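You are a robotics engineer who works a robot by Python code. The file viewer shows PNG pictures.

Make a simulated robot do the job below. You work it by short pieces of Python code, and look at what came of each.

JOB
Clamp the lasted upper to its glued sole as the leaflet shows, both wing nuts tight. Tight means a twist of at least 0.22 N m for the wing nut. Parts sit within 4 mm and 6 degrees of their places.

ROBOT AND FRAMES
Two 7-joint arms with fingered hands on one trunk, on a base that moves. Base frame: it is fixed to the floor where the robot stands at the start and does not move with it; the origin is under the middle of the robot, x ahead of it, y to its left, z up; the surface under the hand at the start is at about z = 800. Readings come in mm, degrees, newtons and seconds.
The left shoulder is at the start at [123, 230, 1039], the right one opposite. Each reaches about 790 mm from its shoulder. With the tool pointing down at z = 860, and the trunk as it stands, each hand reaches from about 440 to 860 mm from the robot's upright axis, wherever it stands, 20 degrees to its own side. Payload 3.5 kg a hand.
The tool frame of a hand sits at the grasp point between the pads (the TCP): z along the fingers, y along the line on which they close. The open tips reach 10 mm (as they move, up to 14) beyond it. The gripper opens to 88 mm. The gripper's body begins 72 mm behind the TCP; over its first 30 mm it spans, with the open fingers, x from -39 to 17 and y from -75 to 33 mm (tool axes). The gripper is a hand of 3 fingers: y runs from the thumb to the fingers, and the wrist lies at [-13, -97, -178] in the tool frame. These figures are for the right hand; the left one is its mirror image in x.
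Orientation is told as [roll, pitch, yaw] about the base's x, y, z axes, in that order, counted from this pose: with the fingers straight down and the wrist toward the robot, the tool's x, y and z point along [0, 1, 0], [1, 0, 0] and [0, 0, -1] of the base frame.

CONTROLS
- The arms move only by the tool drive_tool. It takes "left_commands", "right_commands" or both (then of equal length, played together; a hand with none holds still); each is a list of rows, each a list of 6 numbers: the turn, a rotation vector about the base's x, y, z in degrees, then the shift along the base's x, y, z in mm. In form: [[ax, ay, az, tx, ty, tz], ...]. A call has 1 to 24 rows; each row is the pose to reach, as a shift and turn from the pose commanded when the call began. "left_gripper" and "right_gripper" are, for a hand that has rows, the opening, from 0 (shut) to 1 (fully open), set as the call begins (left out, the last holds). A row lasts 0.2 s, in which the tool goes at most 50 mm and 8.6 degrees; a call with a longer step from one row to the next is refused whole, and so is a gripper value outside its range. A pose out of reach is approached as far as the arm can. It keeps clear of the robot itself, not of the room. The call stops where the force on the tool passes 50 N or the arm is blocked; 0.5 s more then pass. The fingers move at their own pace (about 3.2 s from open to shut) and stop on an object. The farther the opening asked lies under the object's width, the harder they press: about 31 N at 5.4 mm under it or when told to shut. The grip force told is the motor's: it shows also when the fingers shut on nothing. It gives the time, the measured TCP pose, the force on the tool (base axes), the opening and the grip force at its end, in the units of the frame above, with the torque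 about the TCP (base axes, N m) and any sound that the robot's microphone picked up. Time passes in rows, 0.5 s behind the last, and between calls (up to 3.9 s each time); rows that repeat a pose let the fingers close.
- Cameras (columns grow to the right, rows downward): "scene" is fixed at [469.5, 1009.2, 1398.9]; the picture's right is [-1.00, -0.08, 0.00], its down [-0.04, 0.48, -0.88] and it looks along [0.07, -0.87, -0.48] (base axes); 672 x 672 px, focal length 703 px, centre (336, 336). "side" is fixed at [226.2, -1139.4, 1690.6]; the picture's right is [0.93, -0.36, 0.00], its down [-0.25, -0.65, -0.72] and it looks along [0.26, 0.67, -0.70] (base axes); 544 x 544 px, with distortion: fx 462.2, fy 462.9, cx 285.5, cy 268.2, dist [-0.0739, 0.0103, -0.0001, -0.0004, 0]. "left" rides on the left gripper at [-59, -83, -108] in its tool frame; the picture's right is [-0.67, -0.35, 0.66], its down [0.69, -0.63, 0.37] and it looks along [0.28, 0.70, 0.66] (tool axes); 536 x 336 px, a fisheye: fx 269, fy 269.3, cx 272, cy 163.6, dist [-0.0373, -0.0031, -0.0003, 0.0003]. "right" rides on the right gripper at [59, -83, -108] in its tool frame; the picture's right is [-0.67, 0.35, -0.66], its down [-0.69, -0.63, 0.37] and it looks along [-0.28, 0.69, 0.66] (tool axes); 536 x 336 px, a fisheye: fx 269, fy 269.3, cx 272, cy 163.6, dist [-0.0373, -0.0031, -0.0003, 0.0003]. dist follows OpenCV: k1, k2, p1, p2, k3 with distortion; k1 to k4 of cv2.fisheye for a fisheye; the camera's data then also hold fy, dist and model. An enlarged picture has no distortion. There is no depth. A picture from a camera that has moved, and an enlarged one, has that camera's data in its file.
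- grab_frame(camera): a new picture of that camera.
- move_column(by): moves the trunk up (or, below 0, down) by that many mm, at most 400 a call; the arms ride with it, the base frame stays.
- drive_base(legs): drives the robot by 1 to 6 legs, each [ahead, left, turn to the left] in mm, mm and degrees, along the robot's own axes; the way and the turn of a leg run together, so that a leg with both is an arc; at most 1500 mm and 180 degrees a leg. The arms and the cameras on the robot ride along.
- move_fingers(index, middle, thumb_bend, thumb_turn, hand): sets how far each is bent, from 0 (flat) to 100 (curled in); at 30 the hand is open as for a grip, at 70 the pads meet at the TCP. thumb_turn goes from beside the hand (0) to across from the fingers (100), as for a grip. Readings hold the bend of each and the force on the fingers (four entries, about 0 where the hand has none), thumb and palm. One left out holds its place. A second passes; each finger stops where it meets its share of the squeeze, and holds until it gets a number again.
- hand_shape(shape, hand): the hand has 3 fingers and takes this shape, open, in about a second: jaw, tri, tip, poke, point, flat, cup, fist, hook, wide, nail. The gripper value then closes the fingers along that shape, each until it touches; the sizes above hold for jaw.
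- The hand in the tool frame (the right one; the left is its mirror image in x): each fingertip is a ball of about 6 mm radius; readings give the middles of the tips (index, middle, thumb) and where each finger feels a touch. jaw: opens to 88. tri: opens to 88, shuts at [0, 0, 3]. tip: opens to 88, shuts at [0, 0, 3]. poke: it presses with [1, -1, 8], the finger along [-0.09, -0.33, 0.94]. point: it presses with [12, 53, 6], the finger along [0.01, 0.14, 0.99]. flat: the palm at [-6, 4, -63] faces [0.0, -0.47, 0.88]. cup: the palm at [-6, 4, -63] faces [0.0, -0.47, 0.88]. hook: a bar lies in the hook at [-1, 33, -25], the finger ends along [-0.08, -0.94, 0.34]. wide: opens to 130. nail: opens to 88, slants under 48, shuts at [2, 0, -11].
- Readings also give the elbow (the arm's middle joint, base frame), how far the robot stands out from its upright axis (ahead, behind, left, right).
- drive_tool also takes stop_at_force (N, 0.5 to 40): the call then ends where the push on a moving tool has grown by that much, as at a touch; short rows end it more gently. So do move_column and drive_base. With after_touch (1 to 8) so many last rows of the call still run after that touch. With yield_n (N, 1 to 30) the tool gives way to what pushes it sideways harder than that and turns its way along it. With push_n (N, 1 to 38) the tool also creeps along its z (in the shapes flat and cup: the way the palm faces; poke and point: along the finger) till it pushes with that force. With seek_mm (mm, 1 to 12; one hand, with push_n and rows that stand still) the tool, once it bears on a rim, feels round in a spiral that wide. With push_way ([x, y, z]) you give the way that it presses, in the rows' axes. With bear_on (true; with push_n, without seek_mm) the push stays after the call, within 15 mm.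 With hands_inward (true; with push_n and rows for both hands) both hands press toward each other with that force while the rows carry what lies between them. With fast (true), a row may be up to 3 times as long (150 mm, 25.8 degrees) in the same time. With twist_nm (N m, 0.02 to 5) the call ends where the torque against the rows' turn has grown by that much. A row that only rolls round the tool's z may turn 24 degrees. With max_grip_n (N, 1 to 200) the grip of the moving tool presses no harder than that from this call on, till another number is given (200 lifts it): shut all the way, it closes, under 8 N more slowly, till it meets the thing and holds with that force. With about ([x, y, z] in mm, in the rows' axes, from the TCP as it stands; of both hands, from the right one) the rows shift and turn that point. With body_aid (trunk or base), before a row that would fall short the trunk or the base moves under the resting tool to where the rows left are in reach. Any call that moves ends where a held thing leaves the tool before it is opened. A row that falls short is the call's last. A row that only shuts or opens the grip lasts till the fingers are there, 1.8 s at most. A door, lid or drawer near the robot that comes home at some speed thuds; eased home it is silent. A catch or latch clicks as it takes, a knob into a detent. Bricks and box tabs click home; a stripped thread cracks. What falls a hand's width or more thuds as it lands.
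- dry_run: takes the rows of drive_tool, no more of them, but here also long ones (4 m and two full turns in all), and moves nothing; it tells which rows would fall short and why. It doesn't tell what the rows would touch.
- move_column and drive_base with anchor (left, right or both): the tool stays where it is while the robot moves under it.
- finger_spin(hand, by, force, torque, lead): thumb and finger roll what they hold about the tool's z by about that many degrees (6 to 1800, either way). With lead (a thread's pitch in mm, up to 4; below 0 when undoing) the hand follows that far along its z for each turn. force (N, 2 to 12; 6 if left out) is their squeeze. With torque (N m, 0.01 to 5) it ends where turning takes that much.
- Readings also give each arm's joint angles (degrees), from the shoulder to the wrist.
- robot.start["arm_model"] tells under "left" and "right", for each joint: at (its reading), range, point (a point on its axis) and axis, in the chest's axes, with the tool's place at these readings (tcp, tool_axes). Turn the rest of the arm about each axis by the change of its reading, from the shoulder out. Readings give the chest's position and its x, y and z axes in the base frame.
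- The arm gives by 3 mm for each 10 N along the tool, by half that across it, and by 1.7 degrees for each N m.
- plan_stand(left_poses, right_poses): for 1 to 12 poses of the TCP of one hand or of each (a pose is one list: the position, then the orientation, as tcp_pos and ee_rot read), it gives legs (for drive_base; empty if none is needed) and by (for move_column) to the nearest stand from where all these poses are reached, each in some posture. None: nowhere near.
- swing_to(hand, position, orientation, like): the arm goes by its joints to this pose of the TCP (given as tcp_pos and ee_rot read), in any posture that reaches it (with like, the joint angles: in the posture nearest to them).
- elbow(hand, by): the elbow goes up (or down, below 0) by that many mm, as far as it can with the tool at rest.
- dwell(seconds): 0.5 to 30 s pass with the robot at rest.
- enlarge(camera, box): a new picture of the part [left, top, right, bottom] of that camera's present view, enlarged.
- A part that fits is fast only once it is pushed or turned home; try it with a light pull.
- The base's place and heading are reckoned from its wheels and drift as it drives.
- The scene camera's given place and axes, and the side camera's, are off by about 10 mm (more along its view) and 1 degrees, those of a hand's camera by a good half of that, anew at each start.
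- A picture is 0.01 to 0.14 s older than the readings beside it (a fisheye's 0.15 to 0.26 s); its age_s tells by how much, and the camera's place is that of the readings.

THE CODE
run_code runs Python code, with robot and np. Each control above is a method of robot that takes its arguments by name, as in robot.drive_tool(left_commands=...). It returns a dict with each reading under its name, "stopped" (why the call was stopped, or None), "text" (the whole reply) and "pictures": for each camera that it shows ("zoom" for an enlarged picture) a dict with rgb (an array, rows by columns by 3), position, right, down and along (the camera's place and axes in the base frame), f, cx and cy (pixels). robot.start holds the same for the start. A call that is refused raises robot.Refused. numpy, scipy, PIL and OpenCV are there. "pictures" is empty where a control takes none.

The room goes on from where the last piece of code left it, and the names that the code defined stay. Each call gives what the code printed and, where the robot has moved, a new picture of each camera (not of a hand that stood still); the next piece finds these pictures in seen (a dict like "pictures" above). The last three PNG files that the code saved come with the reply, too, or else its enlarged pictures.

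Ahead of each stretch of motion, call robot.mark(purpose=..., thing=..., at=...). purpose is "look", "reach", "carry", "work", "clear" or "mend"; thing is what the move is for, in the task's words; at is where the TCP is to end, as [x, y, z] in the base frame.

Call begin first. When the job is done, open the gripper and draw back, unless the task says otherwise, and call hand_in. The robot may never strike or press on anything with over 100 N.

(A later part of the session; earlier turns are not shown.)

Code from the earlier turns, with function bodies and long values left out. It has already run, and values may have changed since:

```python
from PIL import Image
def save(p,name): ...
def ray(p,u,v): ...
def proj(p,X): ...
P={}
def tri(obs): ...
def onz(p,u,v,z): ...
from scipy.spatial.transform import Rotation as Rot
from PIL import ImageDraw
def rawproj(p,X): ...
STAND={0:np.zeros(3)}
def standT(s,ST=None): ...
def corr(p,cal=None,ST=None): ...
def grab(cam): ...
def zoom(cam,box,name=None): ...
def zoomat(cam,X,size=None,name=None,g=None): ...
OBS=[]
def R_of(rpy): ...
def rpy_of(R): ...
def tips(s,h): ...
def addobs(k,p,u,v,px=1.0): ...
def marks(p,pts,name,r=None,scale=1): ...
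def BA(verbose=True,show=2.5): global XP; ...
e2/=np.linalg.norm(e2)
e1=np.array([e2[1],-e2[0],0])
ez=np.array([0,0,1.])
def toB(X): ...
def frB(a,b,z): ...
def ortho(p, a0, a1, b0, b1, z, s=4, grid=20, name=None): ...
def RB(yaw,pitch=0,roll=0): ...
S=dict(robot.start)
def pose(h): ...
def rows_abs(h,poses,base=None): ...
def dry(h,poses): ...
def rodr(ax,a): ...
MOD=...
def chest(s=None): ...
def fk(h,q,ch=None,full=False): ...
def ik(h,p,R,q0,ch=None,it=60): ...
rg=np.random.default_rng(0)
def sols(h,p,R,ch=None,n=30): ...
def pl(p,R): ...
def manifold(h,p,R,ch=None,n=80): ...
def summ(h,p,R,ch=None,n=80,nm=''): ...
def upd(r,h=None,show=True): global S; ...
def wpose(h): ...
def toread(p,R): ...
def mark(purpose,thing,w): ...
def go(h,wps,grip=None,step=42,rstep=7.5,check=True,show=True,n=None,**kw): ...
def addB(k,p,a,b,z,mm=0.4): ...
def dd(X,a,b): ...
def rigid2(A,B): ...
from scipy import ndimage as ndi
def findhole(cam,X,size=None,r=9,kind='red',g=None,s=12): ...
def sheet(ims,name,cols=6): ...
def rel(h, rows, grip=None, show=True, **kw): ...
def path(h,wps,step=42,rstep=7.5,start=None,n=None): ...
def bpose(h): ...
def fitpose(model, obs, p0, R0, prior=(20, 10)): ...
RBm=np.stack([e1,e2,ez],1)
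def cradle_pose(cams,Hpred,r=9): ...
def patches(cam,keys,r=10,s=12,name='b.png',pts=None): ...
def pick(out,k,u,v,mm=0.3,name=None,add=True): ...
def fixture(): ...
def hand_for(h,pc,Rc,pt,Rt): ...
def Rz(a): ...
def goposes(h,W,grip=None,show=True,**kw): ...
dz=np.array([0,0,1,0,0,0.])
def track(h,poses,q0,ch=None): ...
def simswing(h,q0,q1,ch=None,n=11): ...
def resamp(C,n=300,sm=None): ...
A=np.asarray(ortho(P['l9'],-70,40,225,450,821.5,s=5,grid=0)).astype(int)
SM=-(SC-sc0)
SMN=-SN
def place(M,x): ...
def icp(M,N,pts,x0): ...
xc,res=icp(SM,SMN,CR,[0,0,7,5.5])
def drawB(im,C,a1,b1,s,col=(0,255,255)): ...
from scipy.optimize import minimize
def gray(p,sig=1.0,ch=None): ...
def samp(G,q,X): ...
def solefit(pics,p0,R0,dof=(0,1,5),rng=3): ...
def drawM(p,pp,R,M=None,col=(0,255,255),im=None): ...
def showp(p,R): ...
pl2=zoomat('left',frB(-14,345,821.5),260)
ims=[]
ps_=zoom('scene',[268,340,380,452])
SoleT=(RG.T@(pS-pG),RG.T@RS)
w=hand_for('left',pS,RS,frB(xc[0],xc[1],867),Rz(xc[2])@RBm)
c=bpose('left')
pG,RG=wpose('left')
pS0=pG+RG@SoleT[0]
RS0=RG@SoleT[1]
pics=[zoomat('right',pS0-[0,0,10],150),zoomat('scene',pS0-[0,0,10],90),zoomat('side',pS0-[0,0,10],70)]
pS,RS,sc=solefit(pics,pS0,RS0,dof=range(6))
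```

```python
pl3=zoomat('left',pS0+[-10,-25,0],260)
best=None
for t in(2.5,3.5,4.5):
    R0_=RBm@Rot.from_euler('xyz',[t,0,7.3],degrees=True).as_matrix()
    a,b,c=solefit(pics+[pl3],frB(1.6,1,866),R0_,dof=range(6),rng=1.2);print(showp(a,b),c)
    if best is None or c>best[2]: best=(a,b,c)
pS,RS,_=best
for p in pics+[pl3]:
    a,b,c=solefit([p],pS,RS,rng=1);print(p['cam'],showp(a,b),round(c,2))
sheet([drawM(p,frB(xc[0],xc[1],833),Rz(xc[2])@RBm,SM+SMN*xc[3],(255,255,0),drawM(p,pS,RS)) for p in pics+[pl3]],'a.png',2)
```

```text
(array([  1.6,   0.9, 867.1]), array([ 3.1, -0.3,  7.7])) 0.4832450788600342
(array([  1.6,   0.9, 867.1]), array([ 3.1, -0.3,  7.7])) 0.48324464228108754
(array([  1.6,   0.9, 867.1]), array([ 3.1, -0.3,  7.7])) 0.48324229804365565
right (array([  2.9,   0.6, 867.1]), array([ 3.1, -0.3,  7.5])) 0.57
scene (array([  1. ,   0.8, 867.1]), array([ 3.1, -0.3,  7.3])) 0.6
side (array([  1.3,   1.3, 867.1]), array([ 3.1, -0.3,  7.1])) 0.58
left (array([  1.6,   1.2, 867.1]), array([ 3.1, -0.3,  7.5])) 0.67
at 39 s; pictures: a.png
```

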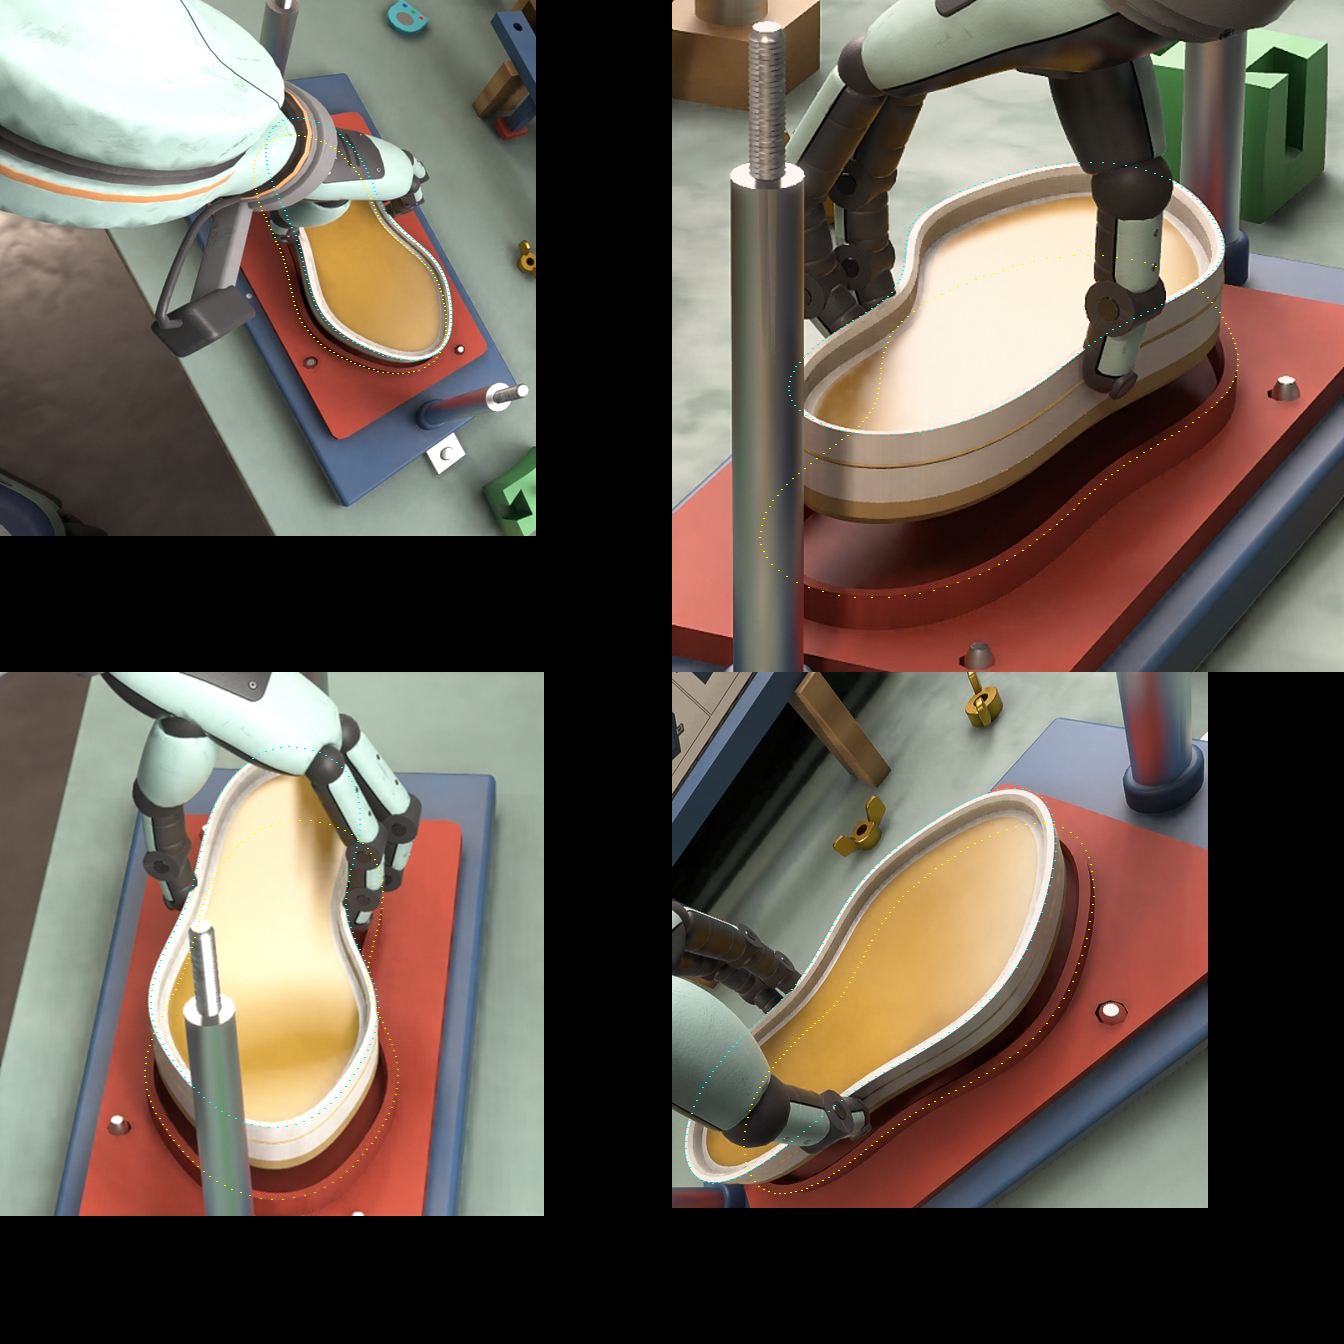

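```python
w1=hand_for('left',pS,RS,frB(2.1,0.7,858),Rz(7.3)@RBm);print(w1)
c=bpose('left')
goposes('left',[(w1+c)/2,w1]+[w1-k*dz for k in(3,6,9,11,13,14.5,16)],stop_at_force=6);
p=zoomat('right',frB(0,-40,835),110,'a.png');p=zoomat('scene',frB(0,30,835),90,'b.png');p=zoomat('side',frB(0,-20,835),70,'c.png')
```

```text
[  0.3  20.8 854.9  -3.4   0.2  -3.2]
t 41.8 stopped: stopped in row 9 (left hand): the force on the tool changed by as much as was asked; the commanded pose now lies on the row's line, as far along as the tool got
  left B [ -1.3  19.7 844.9] rpy [-3.4  0.  -3.5] F [-0.1, 0.0, 0.6] M [-0.02, 0.01, 0.04] open 46.9 grip 20.0 
    q [134.6, 21.1, -101.8, 101.9, -127.8, 62.0, -98.2] tips [[-5.1, 31.2, 3.2], [8.6, 31.9, 3.4], [-1.1, -32.3, 3.3]] ff [13.2, 6.7, 0.0, 0.0, 20.0, 0.0]
  * left_touch : [[-5.9, 27.5, 3.2], [10.0, 28.2, 3.1], [-1.3, -28.0, 2.5]]
  * left joints allow a turn about the tool's z of : [40.0, -20.0]
  * stopped in row 9 (left hand) : the force on the tool changed by as much as was asked; the commanded pose now lies on the row's line, as far along as the tool got
at 42 s; pictures: scene, left, side, a.png, b.png, c.png
```

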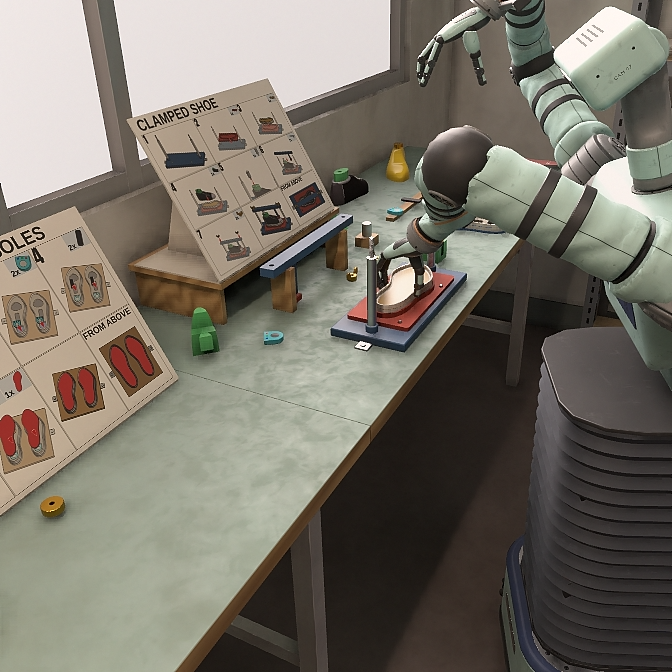

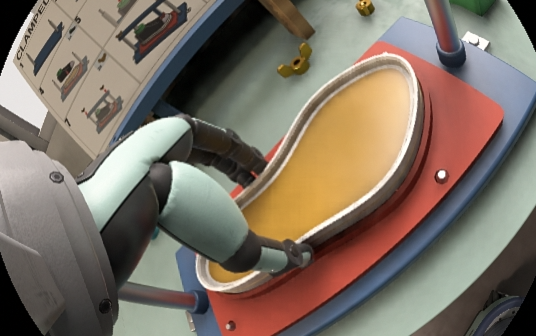

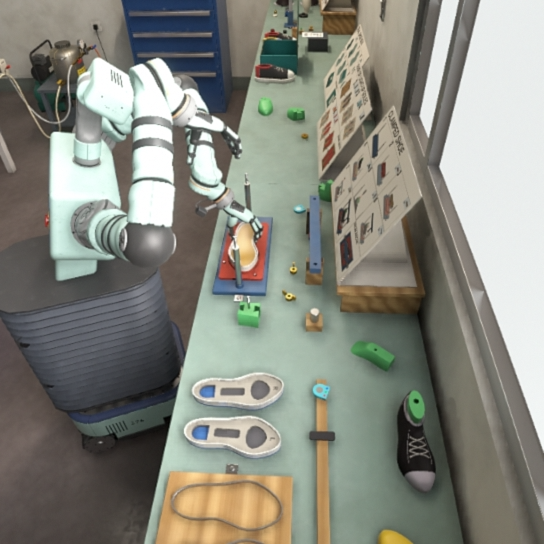

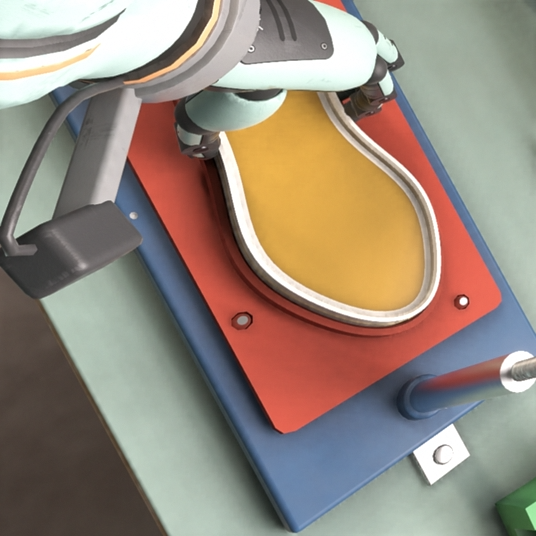

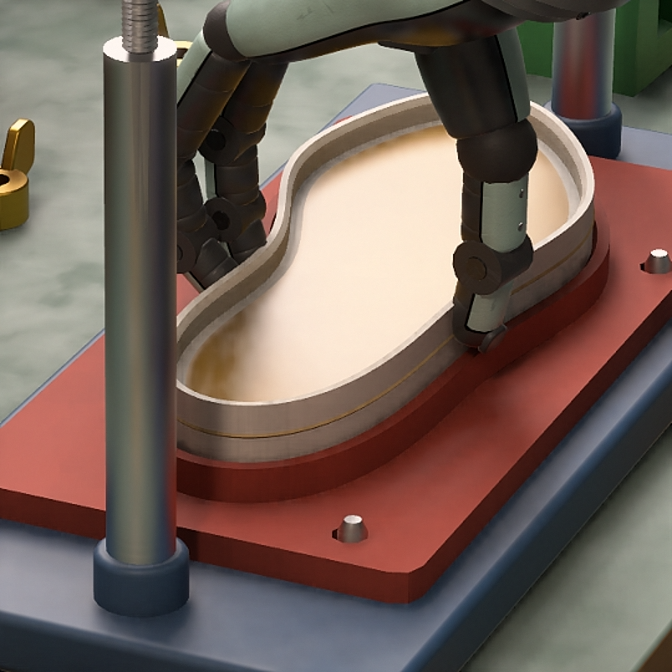

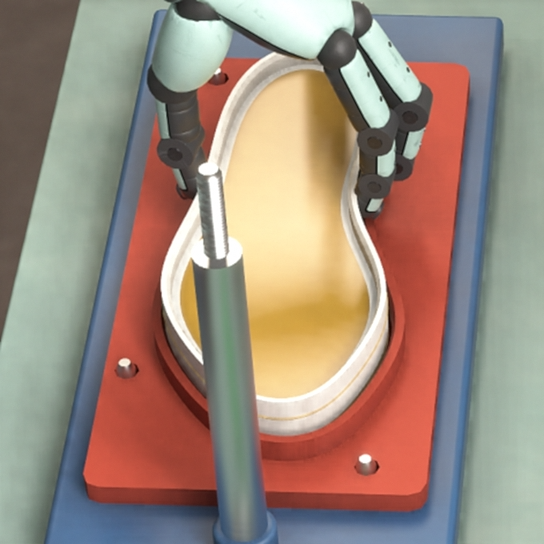

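```python
pics=[zoomat('right',frB(0,0,835),150),zoomat('scene',frB(0,0,835),90),zoomat('side',frB(0,0,835),70),zoomat('left',frB(0,-25,846),260)]
pS,RS,sc=solefit(pics,frB(1.5,0,846.5),Rz(7.2)@RBm,dof=range(6),rng=1.5);print(showp(pS,RS),sc)
P['db']=zoom('side',[0,220,260,480],'a.png');P['sb']=zoom('scene',[330,300,672,642],'b.png')
g=grab('right');Image.fromarray(g['rgb']).resize((1072,672)).save('c.png')
```

```text
(array([  1.7,   0.6, 847. ]), array([ 0.1, -0.5,  7.5])) 0.5248736702690684
at 42 s; pictures: a.png, b.png, c.png
```

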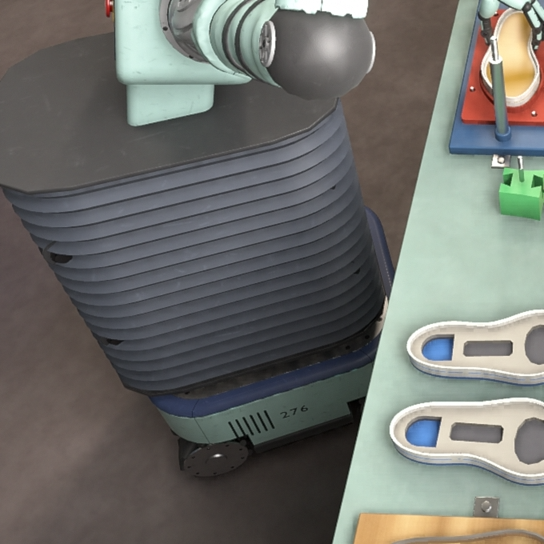

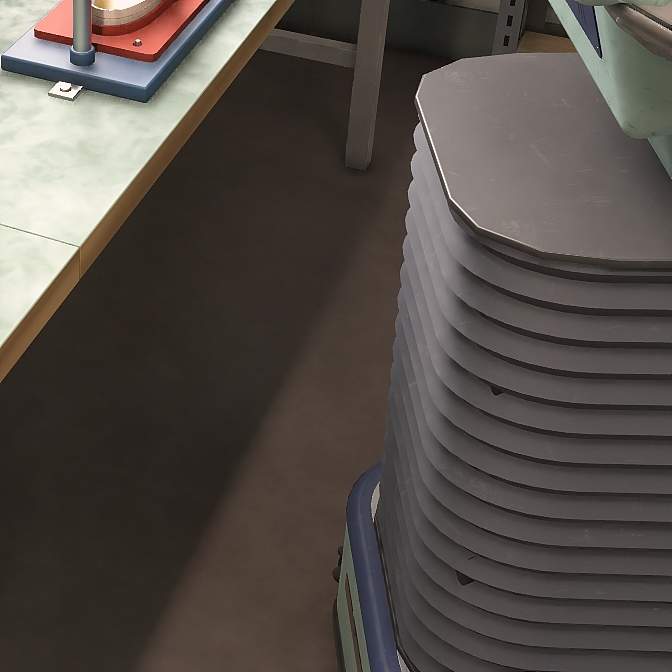

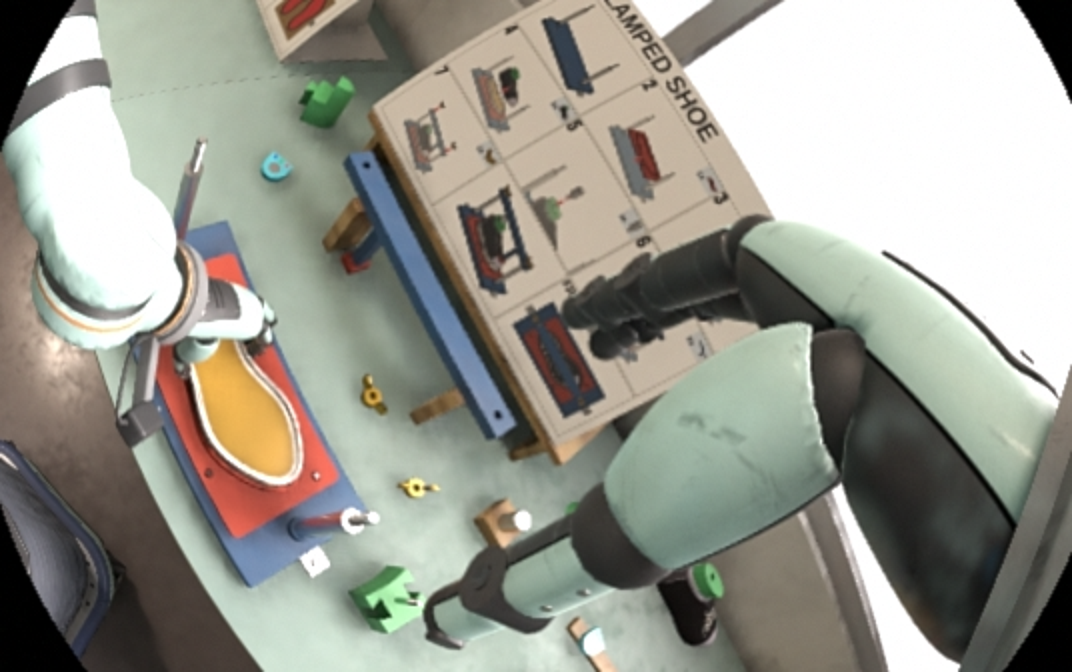

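```python
qs,qd=corr(P['sb']),corr(P['db'])
for a,b in(((422,75),(337,107)),((465,58),(303,137))):
    X,r=tri([(qs,*a),(qd,*b)]);print('col',X,toB(X),r)
for uv in((416,97),(448,200),(475,232),(542,252),(630,261)): print(onz(qs,*uv,X[2]))
print('leg',toB(onz(qs,357,168,0)))
print('edge',toB(onz(qs,80,247,800)),toB(onz(qs,280,0,800)))
A_=dict(A) if isinstance(A,dict) else None
pa_=zoom('scene',[120,70,340,290]);pd_=zoom('side',[310,100,440,290])
for a,b in(((21,151),(325,19)),((452,26),(402,278)),((655,425),(165,527)),((305,648),(144,250))):
    X,r=tri([(corr(pa_),*a),(corr(pd_),*b)]);print('leaflet',toB(X),r)
ch0=chest()
def chest_at(da,db,dh,dzc=0):
    R=Rz(dh);return R@ch0[0]+da*e1+db*e2+dzc*ez,R@ch0[1]
def margin(h,T): 
    rng=MOD[h]['rng'];return round(T[:,7].max(),1),np.round(np.minimum(T[:,:7]-rng[:,0],rng[:,1]-T[:,:7]).min(0)).astype(int)
for st in((70,-200,0),(50,-250,0),(40,-300,0),(70,-250,-10),(60,-200,8)):
    ch=chest_at(*st);print('--',st)
    p,R=fk('right',S['right_joint angles'],ch)
    T=track('right',path('right',[(390,-520,960,0),(390,-520,860,0),(380,-520,960,0),(150,-300,1080,0),(0,45,1080,0),(0,45,895,0)],start=(p,R)),S['right_joint angles'],ch);print('upper',margin('right',T),np.round(T[-1]))
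    T=track('left',path('left',[(195,15,895,0),(195,15,950,0),(100,15,1090,0),(30,0,1100,60),(0,-15,1100,180),(0,-15,960,180)],start=(frB(150,15,1000),RB(0))),S['left_joint angles'],ch);print('barL',margin('left',T),np.round(T[3]),np.round(T[-1]))
    for y in(0,-180):
        summ('right',frB(195 if y==0 else 0,0,895 if y==0 else 990),RB(y),ch,n=30,nm='bar %d'%y)
```

```text
col [ 207.3 -121.1  768.4] [-251.9  -44.8  768.4] [0.8 0.8]
col [ 157.  -162.3  765.1] [-282.5 -102.3  765.1] [3. 3.]
[217.1 -86.6 765.1]
[218.6  75.2 765.1]
[206.3 117.5 765.1]
[162.3 140.6 765.1]
[101.5 148.4 765.1]
leg [   12.9 -1054.6     0. ]
edge [-102.7  364.8  800. ] [-106.2  -77.6  800. ]
leaflet [ 401.   219.3 1154.7] [0.2 0.2]
leaflet [ 399.  -200.5 1154.9] [0.9 0.9]
leaflet [ 251.2 -199.   892.9] [1.5 1.5]
leaflet [249.5 219.4 893.5] [0.9 0.9]
-- (70, -200, 0)
upper (np.float64(0.5), array([27, 44, 64, 25,  2, 25,  7])) [ 124.   23.  -83.   98.  118. -124.  165.    0.   29. -222. 1118.]
barL (np.float64(74.0), array([ 2, 36,  2, 47, 61,  2, 17])) [ 129.   37. -105.   77. -103.   54. -143.    0. -143.  170. 1152.] [ 156.   17. -142.   72.  -46.  125.  -30.    0. -165.   37. 1237.]
== right bar 0 17
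   [  81    1  -11   80  108  148  165  373 -370  891]
   [  91   24  -42   80  156  139 -161  408 -454  961]
   [ 115   37  -83   81 -147  105 -120  408 -479 1090]
   [ 143   29 -128   81 -100   66 -100  365 -414 1199]
   [  80  -14    8   80   16 -136   80  342 -309  884]
   [  81  -17   13   80    8 -131   74  334 -294  887]
   [  97   30  -53   81   88 -130  127  413 -471  996]
   [ 151   20 -144   80  130  -51  106  340 -366 1221]
== right bar -180 8
   [ 116   30  -63   68  -94  130   51  410 -440 1091]
   [ 135   33  -99   68  -56  112   43  380 -433 1176]
   [ 148   27 -125   68  -32  108   29  346 -396 1223]
   [ 138   32 -104   68 -160 -110  -68  374 -427 1187]
   [ 143   30 -113   68 -153 -109  -74  362 -415 1205]
   [ 146   28 -121   68 -146 -108  -79  352 -403 1217]
   [ 157   18 -145   68 -123 -112  -92  317 -352 1242]
-- (50, -250, 0)
upper (np.float64(0.5), array([28, 38, 64, 30,  2, 24, 18])) [ 124.   15.  -83.   81.  113. -120.  154.    0.  -10. -240. 1106.]
barL (np.float64(23.1), array([ 3, 40,  2, 50, 63,  2,  8])) [ 126.   38. -105.   70.  -97.   53. -155.    0. -164.  134. 1138.] [ 150.   22. -140.   66.  -59.  131.  -36.    0. -174.   25. 1220.]
== right bar 0 9
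   [  92    6  -23   60  138  130 -169  358 -408  950]
   [  94   10  -31   60  148  129 -164  364 -421  962]
   [  97   15  -41   60  162  125 -155  371 -438  982]
   [ 143   14 -140   60  -75   60 -113  324 -382 1175]
   [  89   -9    4   60   18 -125   85  329 -352  928]
   [  91  -16   18   60    0 -118   75  313 -324  931]
   [  92  -19   24   60   -7 -115   70  306 -312  934]
   [ 144   13 -143   60  140  -58   98  321 -376 1177]
== right bar -180 6
   [ 137   17 -111   42  -53  126   26  335 -392 1159]
   [ 137   17 -113   42  -52  126   25  334 -390 1161]
   [ 129   18  -88   42 -162 -131  -52  351 -405 1130]
   [ 129   18  -88   42 -162 -131  -52  351 -405 1130]
   [ 129   18  -88   42 -162 -131  -52  351 -405 1130]
   [ 129   18  -88   42 -162 -131  -52  351 -405 1130]
-- (40, -300, 0)
upper (np.float64(0.5), array([29, 27, 65, 31,  2, 24, 29])) [ 124.    5.  -82.   62.  109. -116.  143.    0.  -54. -251. 1089.]
barL (np.float64(28.0), array([ 6, 45,  2, 51, 60,  2,  2])) [ 124.   41. -104.   63.  -91.   52. -166.    0. -177.   98. 1127.] [ 144.   29. -135.   62.  -73.  138.  -41.    0. -180.   15. 1203.]
== right bar 0 14
   [ 104  -10   12   31  119  105 -164  305 -371 1000]
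   [ 105  -13   24   31  109  103 -165  300 -362 1001]
   [ 107    2  -32   31  162  107 -152  323 -403 1017]
   [ 128    8 -118   32  -99   80 -128  316 -402 1095]
   [ 105  -11   15   31    2 -105   82  304 -369 1000]
   [ 104   -6   -3   31   20 -107   88  312 -382 1003]
   [ 116    9  -76   32   89  -96  101  328 -416 1057]
   [ 132    4 -136   32  143  -74   92  308 -389 1104]
== right bar -180 0
-- (70, -250, -10)
upper (np.float64(0.5), array([24, 23, 64, 31,  2, 24, 27])) [ 130.    0.  -83.   68.  111. -114.  145.    0.  -45. -249. 1105.]
barL (np.float64(3.1), array([ 2, 59,  2, 36, 54,  2, 14])) [ 130.   59. -112.   91. -106.   51. -141.    0. -141.  167. 1165.] [ 151.   45. -135.   89.  -61.  120.  -16.    0. -147.   81. 1244.]
== right bar 0 8
   [ 104   -5  -32   42  156  114 -156  335 -409  996]
   [ 114    4  -66   42 -162  103 -138  344 -431 1045]
   [ 142   -4 -144   42  -60   64 -126  302 -371 1134]
   [ 101  -18    5   41   12 -112   84  312 -366  974]
   [ 101  -16   -1   41   19 -113   87  316 -374  975]
   [ 101  -14   -8   42   26 -114   90  321 -382  977]
   [ 142   -4 -144   42  154  -64   89  302 -371 1134]
== right bar -180 0
-- (60, -200, 8)
upper (np.float64(0.5), array([25, 31, 58, 21,  2, 21,  2])) [ 125.   34.  -87.  106.  120. -123.  170.    0.   46. -210. 1132.]
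barL (np.float64(134.3), array([ 2, 24,  2, 41, 67,  2,  7])) [ 128.   20. -101.   58.  -96.   56. -157.    0. -165.  137. 1125.] [ 150.    6. -137.   52.  -59.  142.  -42.    0. -180.   30. 1191.]
== right bar 0 12
   [  75   10   -7   89   97  162  151  390 -364  872]
   [  79   25  -24   89  122  161  170  414 -423  908]
   [ 110   51  -80   91 -152  109 -120  425 -488 1083]
   [ 150   34 -145   90  -90   54  -94  361 -380 1233]
   [  75   -5    9   89   26 -146   86  361 -302  864]
   [  77  -11   17   89   10 -137   73  346 -273  868]
   [  93   43  -52   90   94 -133  133  431 -480  998]
   [ 124   51 -100   91  102  -94  128  414 -475 1137]
== right bar -180 4
   [ 102   36  -44   79 -113  143   53  437 -432 1038]
   [ 107   40  -53   79 -100  133   57  435 -443 1063]
   [ 113   44  -66   79  -86  123   57  428 -452 1097]
   [ 155   34 -140   78 -138 -103  -91  342 -379 1254]
at 42 s; pictures: 262_zoom.png, 263_zoom.png
```

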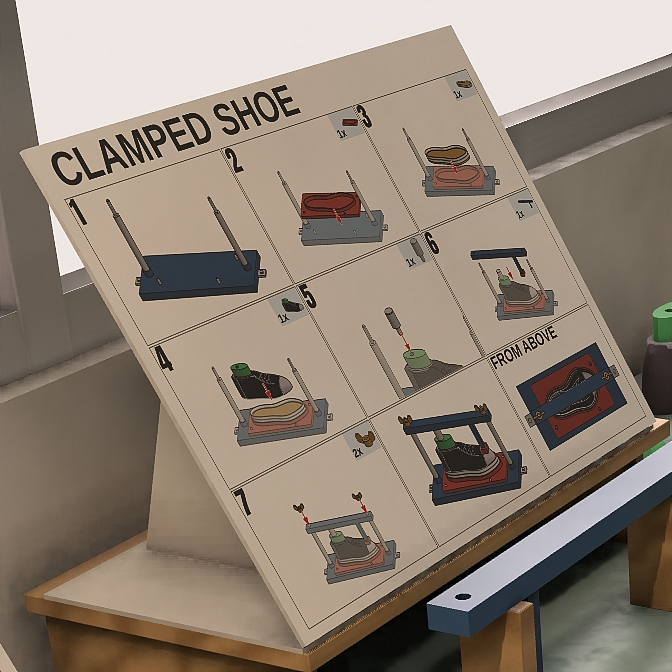

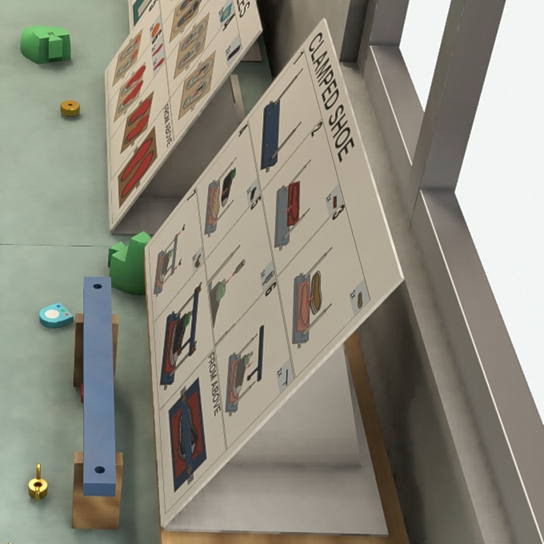

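```python
for st in((70,-200,0),(70,-220,-5),(70,-200,-10),(70,-230,-10),(80,-200,-15),(80,-170,-5)):
    ch=chest_at(*st);print('--',st)
    p,R=fk('right',S['right_joint angles'],ch)
    T=track('right',path('right',[(390,-525,960,0),(390,-525,860,0),(380,-525,960,0),(150,-300,1080,0),(0,40,1080,0),(0,40,895,0)],start=(p,R)),S['right_joint angles'],ch);print('upper',margin('right',T),np.round(T[-1]))
    T=track('left',path('left',[(195,15,895,0),(195,15,950,0),(130,15,1045,5),(50,0,1050,80),(0,-15,1045,180),(0,-15,960,180)],start=(frB(150,15,1000),RB(0))),S['left_joint angles'],ch);print('barL',margin('left',T),np.round(T[3]),np.round(T[-1]))
    for b in(137,-137):
        T=track('left',path('left',[(0,b,990,0),(0,b,990,200)],start=(frB(100,b,1000),RB(0))),S['left_joint angles'],ch);print('nutL',b,margin('left',T))
```

```text
-- (70, -200, 0)
upper (np.float64(0.5), array([27, 44, 63, 25,  2, 25,  6])) [ 125.   24.  -84.   99.  118. -124.  166.    0.   31. -226. 1120.]
barL (np.float64(0.5), array([ 7, 40, 11, 49, 61,  6, 21])) [ 129.   37. -105.   77. -103.   54. -143.    0. -142.  170. 1151.] [ 151.   23. -131.   72.  -56.  126.  -22.    0. -158.   71. 1227.]
nutL 137 (np.float64(0.5), array([15, 63, 20, 22, 47, 17, 15]))
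nutL -137 (np.float64(0.3), array([ 7, 26, 27, 30, 56, 14, 47]))
-- (70, -220, -5)
upper (np.float64(0.5), array([26, 37, 63, 31,  2, 24, 15])) [ 127.   14.  -84.   87.  115. -119.  157.    0.    1. -239. 1117.]
barL (np.float64(0.5), array([ 7, 51, 14, 43, 59, 13, 23])) [ 130.   47. -108.   85. -105.   53. -141.    0. -138.  173. 1160.] [ 148.   36. -126.   81.  -62.  124.  -15.    0. -147.   94. 1229.]
nutL 137 (np.float64(0.5), array([14, 55, 21, 18, 42, 14, 13]))
nutL -137 (np.float64(0.3), array([ 9, 38, 30, 23, 54, 23, 50]))
-- (70, -200, -10)
upper (np.float64(0.5), array([25, 34, 64, 31,  2, 24, 18])) [ 128.   11.  -83.   87.  113. -116.  154.    0.  -11. -243. 1119.]
barL (np.float64(0.5), array([ 6, 57, 17, 38, 55, 15, 28])) [ 131.   53. -111.   92. -109.   54. -134.    0. -123.  191. 1168.] [ 147.   43. -124.   88.  -62.  121.   -7.    0. -131.  122. 1229.]
nutL 137 (np.float64(0.3), array([12, 49, 23, 13, 39, 14, 17]))
nutL -137 (np.float64(0.3), array([ 9, 42, 32, 21, 54, 26, 53]))
-- (70, -230, -10)
upper (np.float64(0.5), array([24, 28, 64, 31,  2, 24, 23])) [ 129.    5.  -83.   77.  112. -115.  149.    0.  -28. -249. 1112.]
barL (np.float64(0.5), array([ 6, 61, 16, 37, 56, 15, 24])) [ 131.   57. -111.   92. -107.   52. -138.    0. -133.  177. 1166.] [ 146.   47. -123.   89.  -67.  123.   -9.    0. -137.  116. 1224.]
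nutL 137 (np.float64(0.5), array([13, 45, 22, 15, 36,  9, 11]))
nutL -137 (np.float64(0.3), array([10, 47, 31, 18, 53, 28, 52]))
-- (80, -200, -15)
upper (np.float64(0.5), array([23, 28, 64, 31,  2, 24, 22])) [ 131.    5.  -83.   82.  112. -113.  150.    0.  -27. -247. 1120.]
barL (np.float64(0.5), array([ 5, 66, 19, 31, 50, 17, 31])) [ 133.   63. -114.  101. -113.   55. -129.    0. -110.  203. 1176.] [ 146.   54. -121.   97.  -65.  118.    2.    0. -112.  150. 1225.]
nutL 137 (np.float64(0.3), array([10, 36, 26,  8, 32,  6, 15]))
nutL -137 (np.float64(0.5), array([ 9, 51, 34, 15, 53, 30, 57]))
-- (80, -170, -5)
upper (np.float64(0.5), array([25, 45, 63, 25,  2, 24,  7])) [ 127.   22.  -84.  102.  117. -121.  165.    0.   30. -225. 1128.]
barL (np.float64(0.5), array([ 6, 46, 18, 43, 55, 14, 30])) [ 131.   43. -107.   87. -109.   55. -133.    0. -118.  199. 1166.] [ 151.   30. -126.   82.  -54.  119.  -10.    0. -135.  111. 1236.]
nutL 137 (np.float64(0.5), array([13, 60, 24, 14, 45, 20, 23]))
nutL -137 (np.float64(0.4), array([ 7, 31, 31, 28, 55, 20, 53]))
at 42 s; pictures: none, as the robot has not moved
```

```python
c=bpose('left')
mark('clear','glued sole',(-60,440,1085))
ps=[toread(*x) for x in path('left',[(c[0],c[1],885,-2,0,-2),(-5,50,1020,0),(-25,190,1075,8),(-60,440,1085,20)])]
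r=dry('left',ps)
assert 'every row' in r['text']
rel('left',[[0,0,0,0]],grip=0.78,show=False,max_grip_n=200);print(S['left_opening'],S['left_finger forces'])
go('left',[(c[0],c[1],885,-2,0,-2),(-5,50,1020,0),(-25,190,1075,8),(-60,440,1085,20)])
pics=[zoomat('right',frB(0,0,835),150),zoomat('scene',frB(0,0,835),90),zoomat('side',frB(0,0,835),70)]
pS,RS,sc=solefit(pics,frB(1.5,0,846.5),Rz(7.2)@RBm,dof=range(6),rng=1.5);print(showp(pS,RS),sc)
P['soleR']=pics[0];ortho(pics[0],-65,65,-125,125,846.5,s=5,grid=10,name='a.png');save(pics[1],'b.png')
```

```text
every row is in reach
left fingertips at the last pose, as now bent (base frame): [[603.0, 247.0, 1081.0], [603.0, 261.0, 1081.0], [540.0, 254.0, 1081.0]]
70.5 [0.1, 0.0, 0.0, 0.0, 0.0, 0.0]
t 46.8 stopped: None
  left B [ -60.   440.4 1084.5] rpy [ 0.2  0.1 20. ] F [0.3, 0.7, 0.4] M [-0.01, -0.02, -0.01] open 70.2 grip 0.0 
    q [152.1, 83.6, -108.1, 100.9, -104.6, 84.1, -160.8] tips [[-5.2, 40.7, 2.7], [8.6, 40.1, 3.0], [-0.6, -42.4, 3.2]] ff [0.0, 0.0, 0.0, 0.1, 0.0, 0.0]
  * left joints allow a turn about the tool's z of : [10.0, -130.0]
(array([  1.3,   1.2, 847. ]), array([ 0.1, -0.1,  7.1])) 0.780748442018191
at 47 s; pictures: scene, left, side, a.png, b.png
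```

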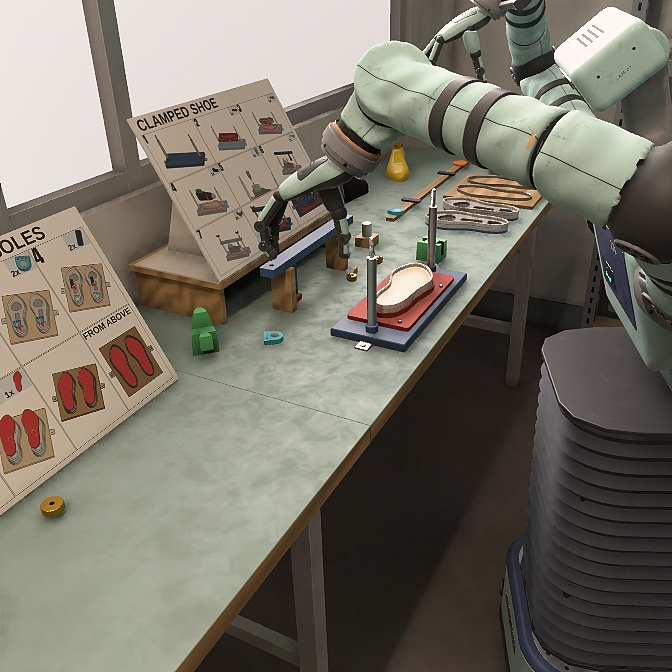

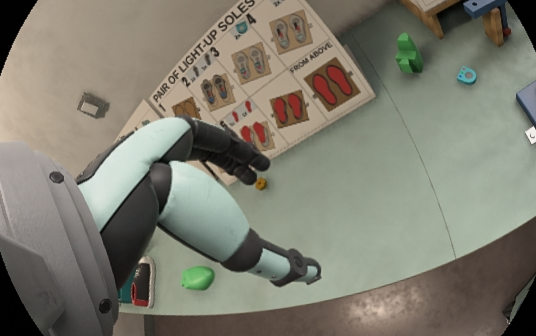

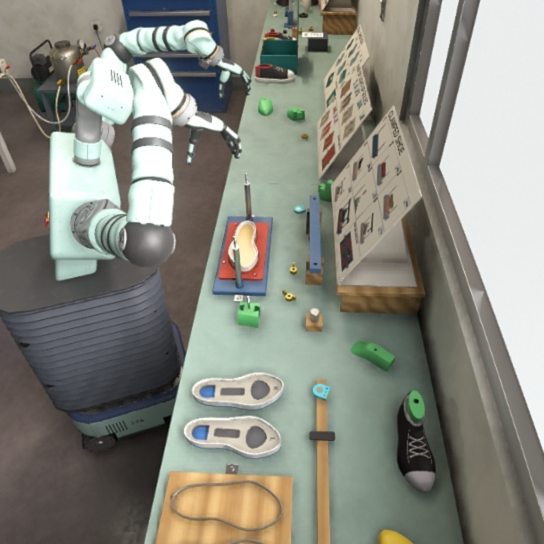

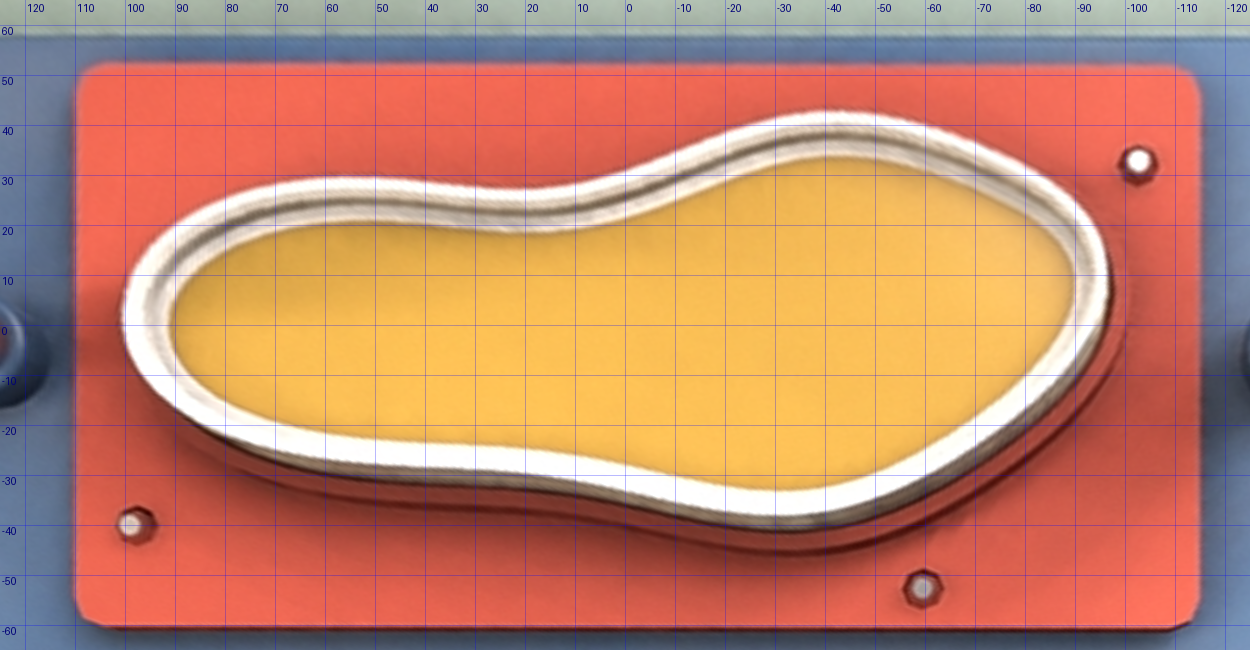

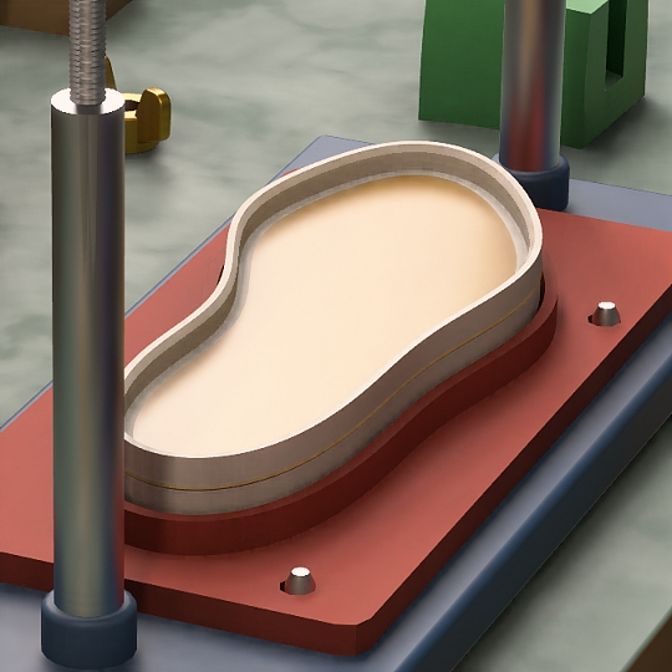

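```python
pa=patches('scene',['p1','p2','tipA','tipB','n1','bhA','pin'],name='a.png')
pb=patches('right',['p1','p2','p3','tipA','tipB','last','bhA','bhB'],name='b.png')
mark('reach','lasted upper',(390,-525,860))
r=upd(robot.drive_base(legs=[[-10,-230,-5]]));print(r['robot x, y, heading'])
STAND[1]=np.zeros(3);cur_stand=1
```

```text
t 49.0 stopped: None
  left B [  49.2  177.5 1086. ] rpy [ 0.3  0.1 14.8] F [-0.3, 0.8, -0.5] M [0.02, 0.01, -0.01] open 70.2 grip 0.0 
    q [152.2, 83.6, -108.1, 100.9, -104.7, 84.1, -160.9] tips [[-5.2, 40.7, 2.7], [8.6, 40.1, 3.0], [-0.6, -42.4, 3.2]] ff [0.0, 0.1, 0.0, 0.0, 0.0, 0.1]
  right B [  24. -376. 1184.] rpy [-0.   0.1 17.4] F [0.4, -0.4, -0.9] M [0.02, -0.01, 0.01] open 87.7 grip 0.1 
    q [141.8, 96.1, -57.7, 114.8, 164.6, -140.9, 110.2] tips [[4.3, 49.5, 1.5], [-8.6, 49.7, 3.6], [0.5, -50.5, 0.6]] ff [0.0, 0.0, 0.0, 0.1, 0.2, 0.0]
[-19.6, -232.4, -5.1]
at 49 s; pictures: scene, right, left, side, a.png, b.png
```

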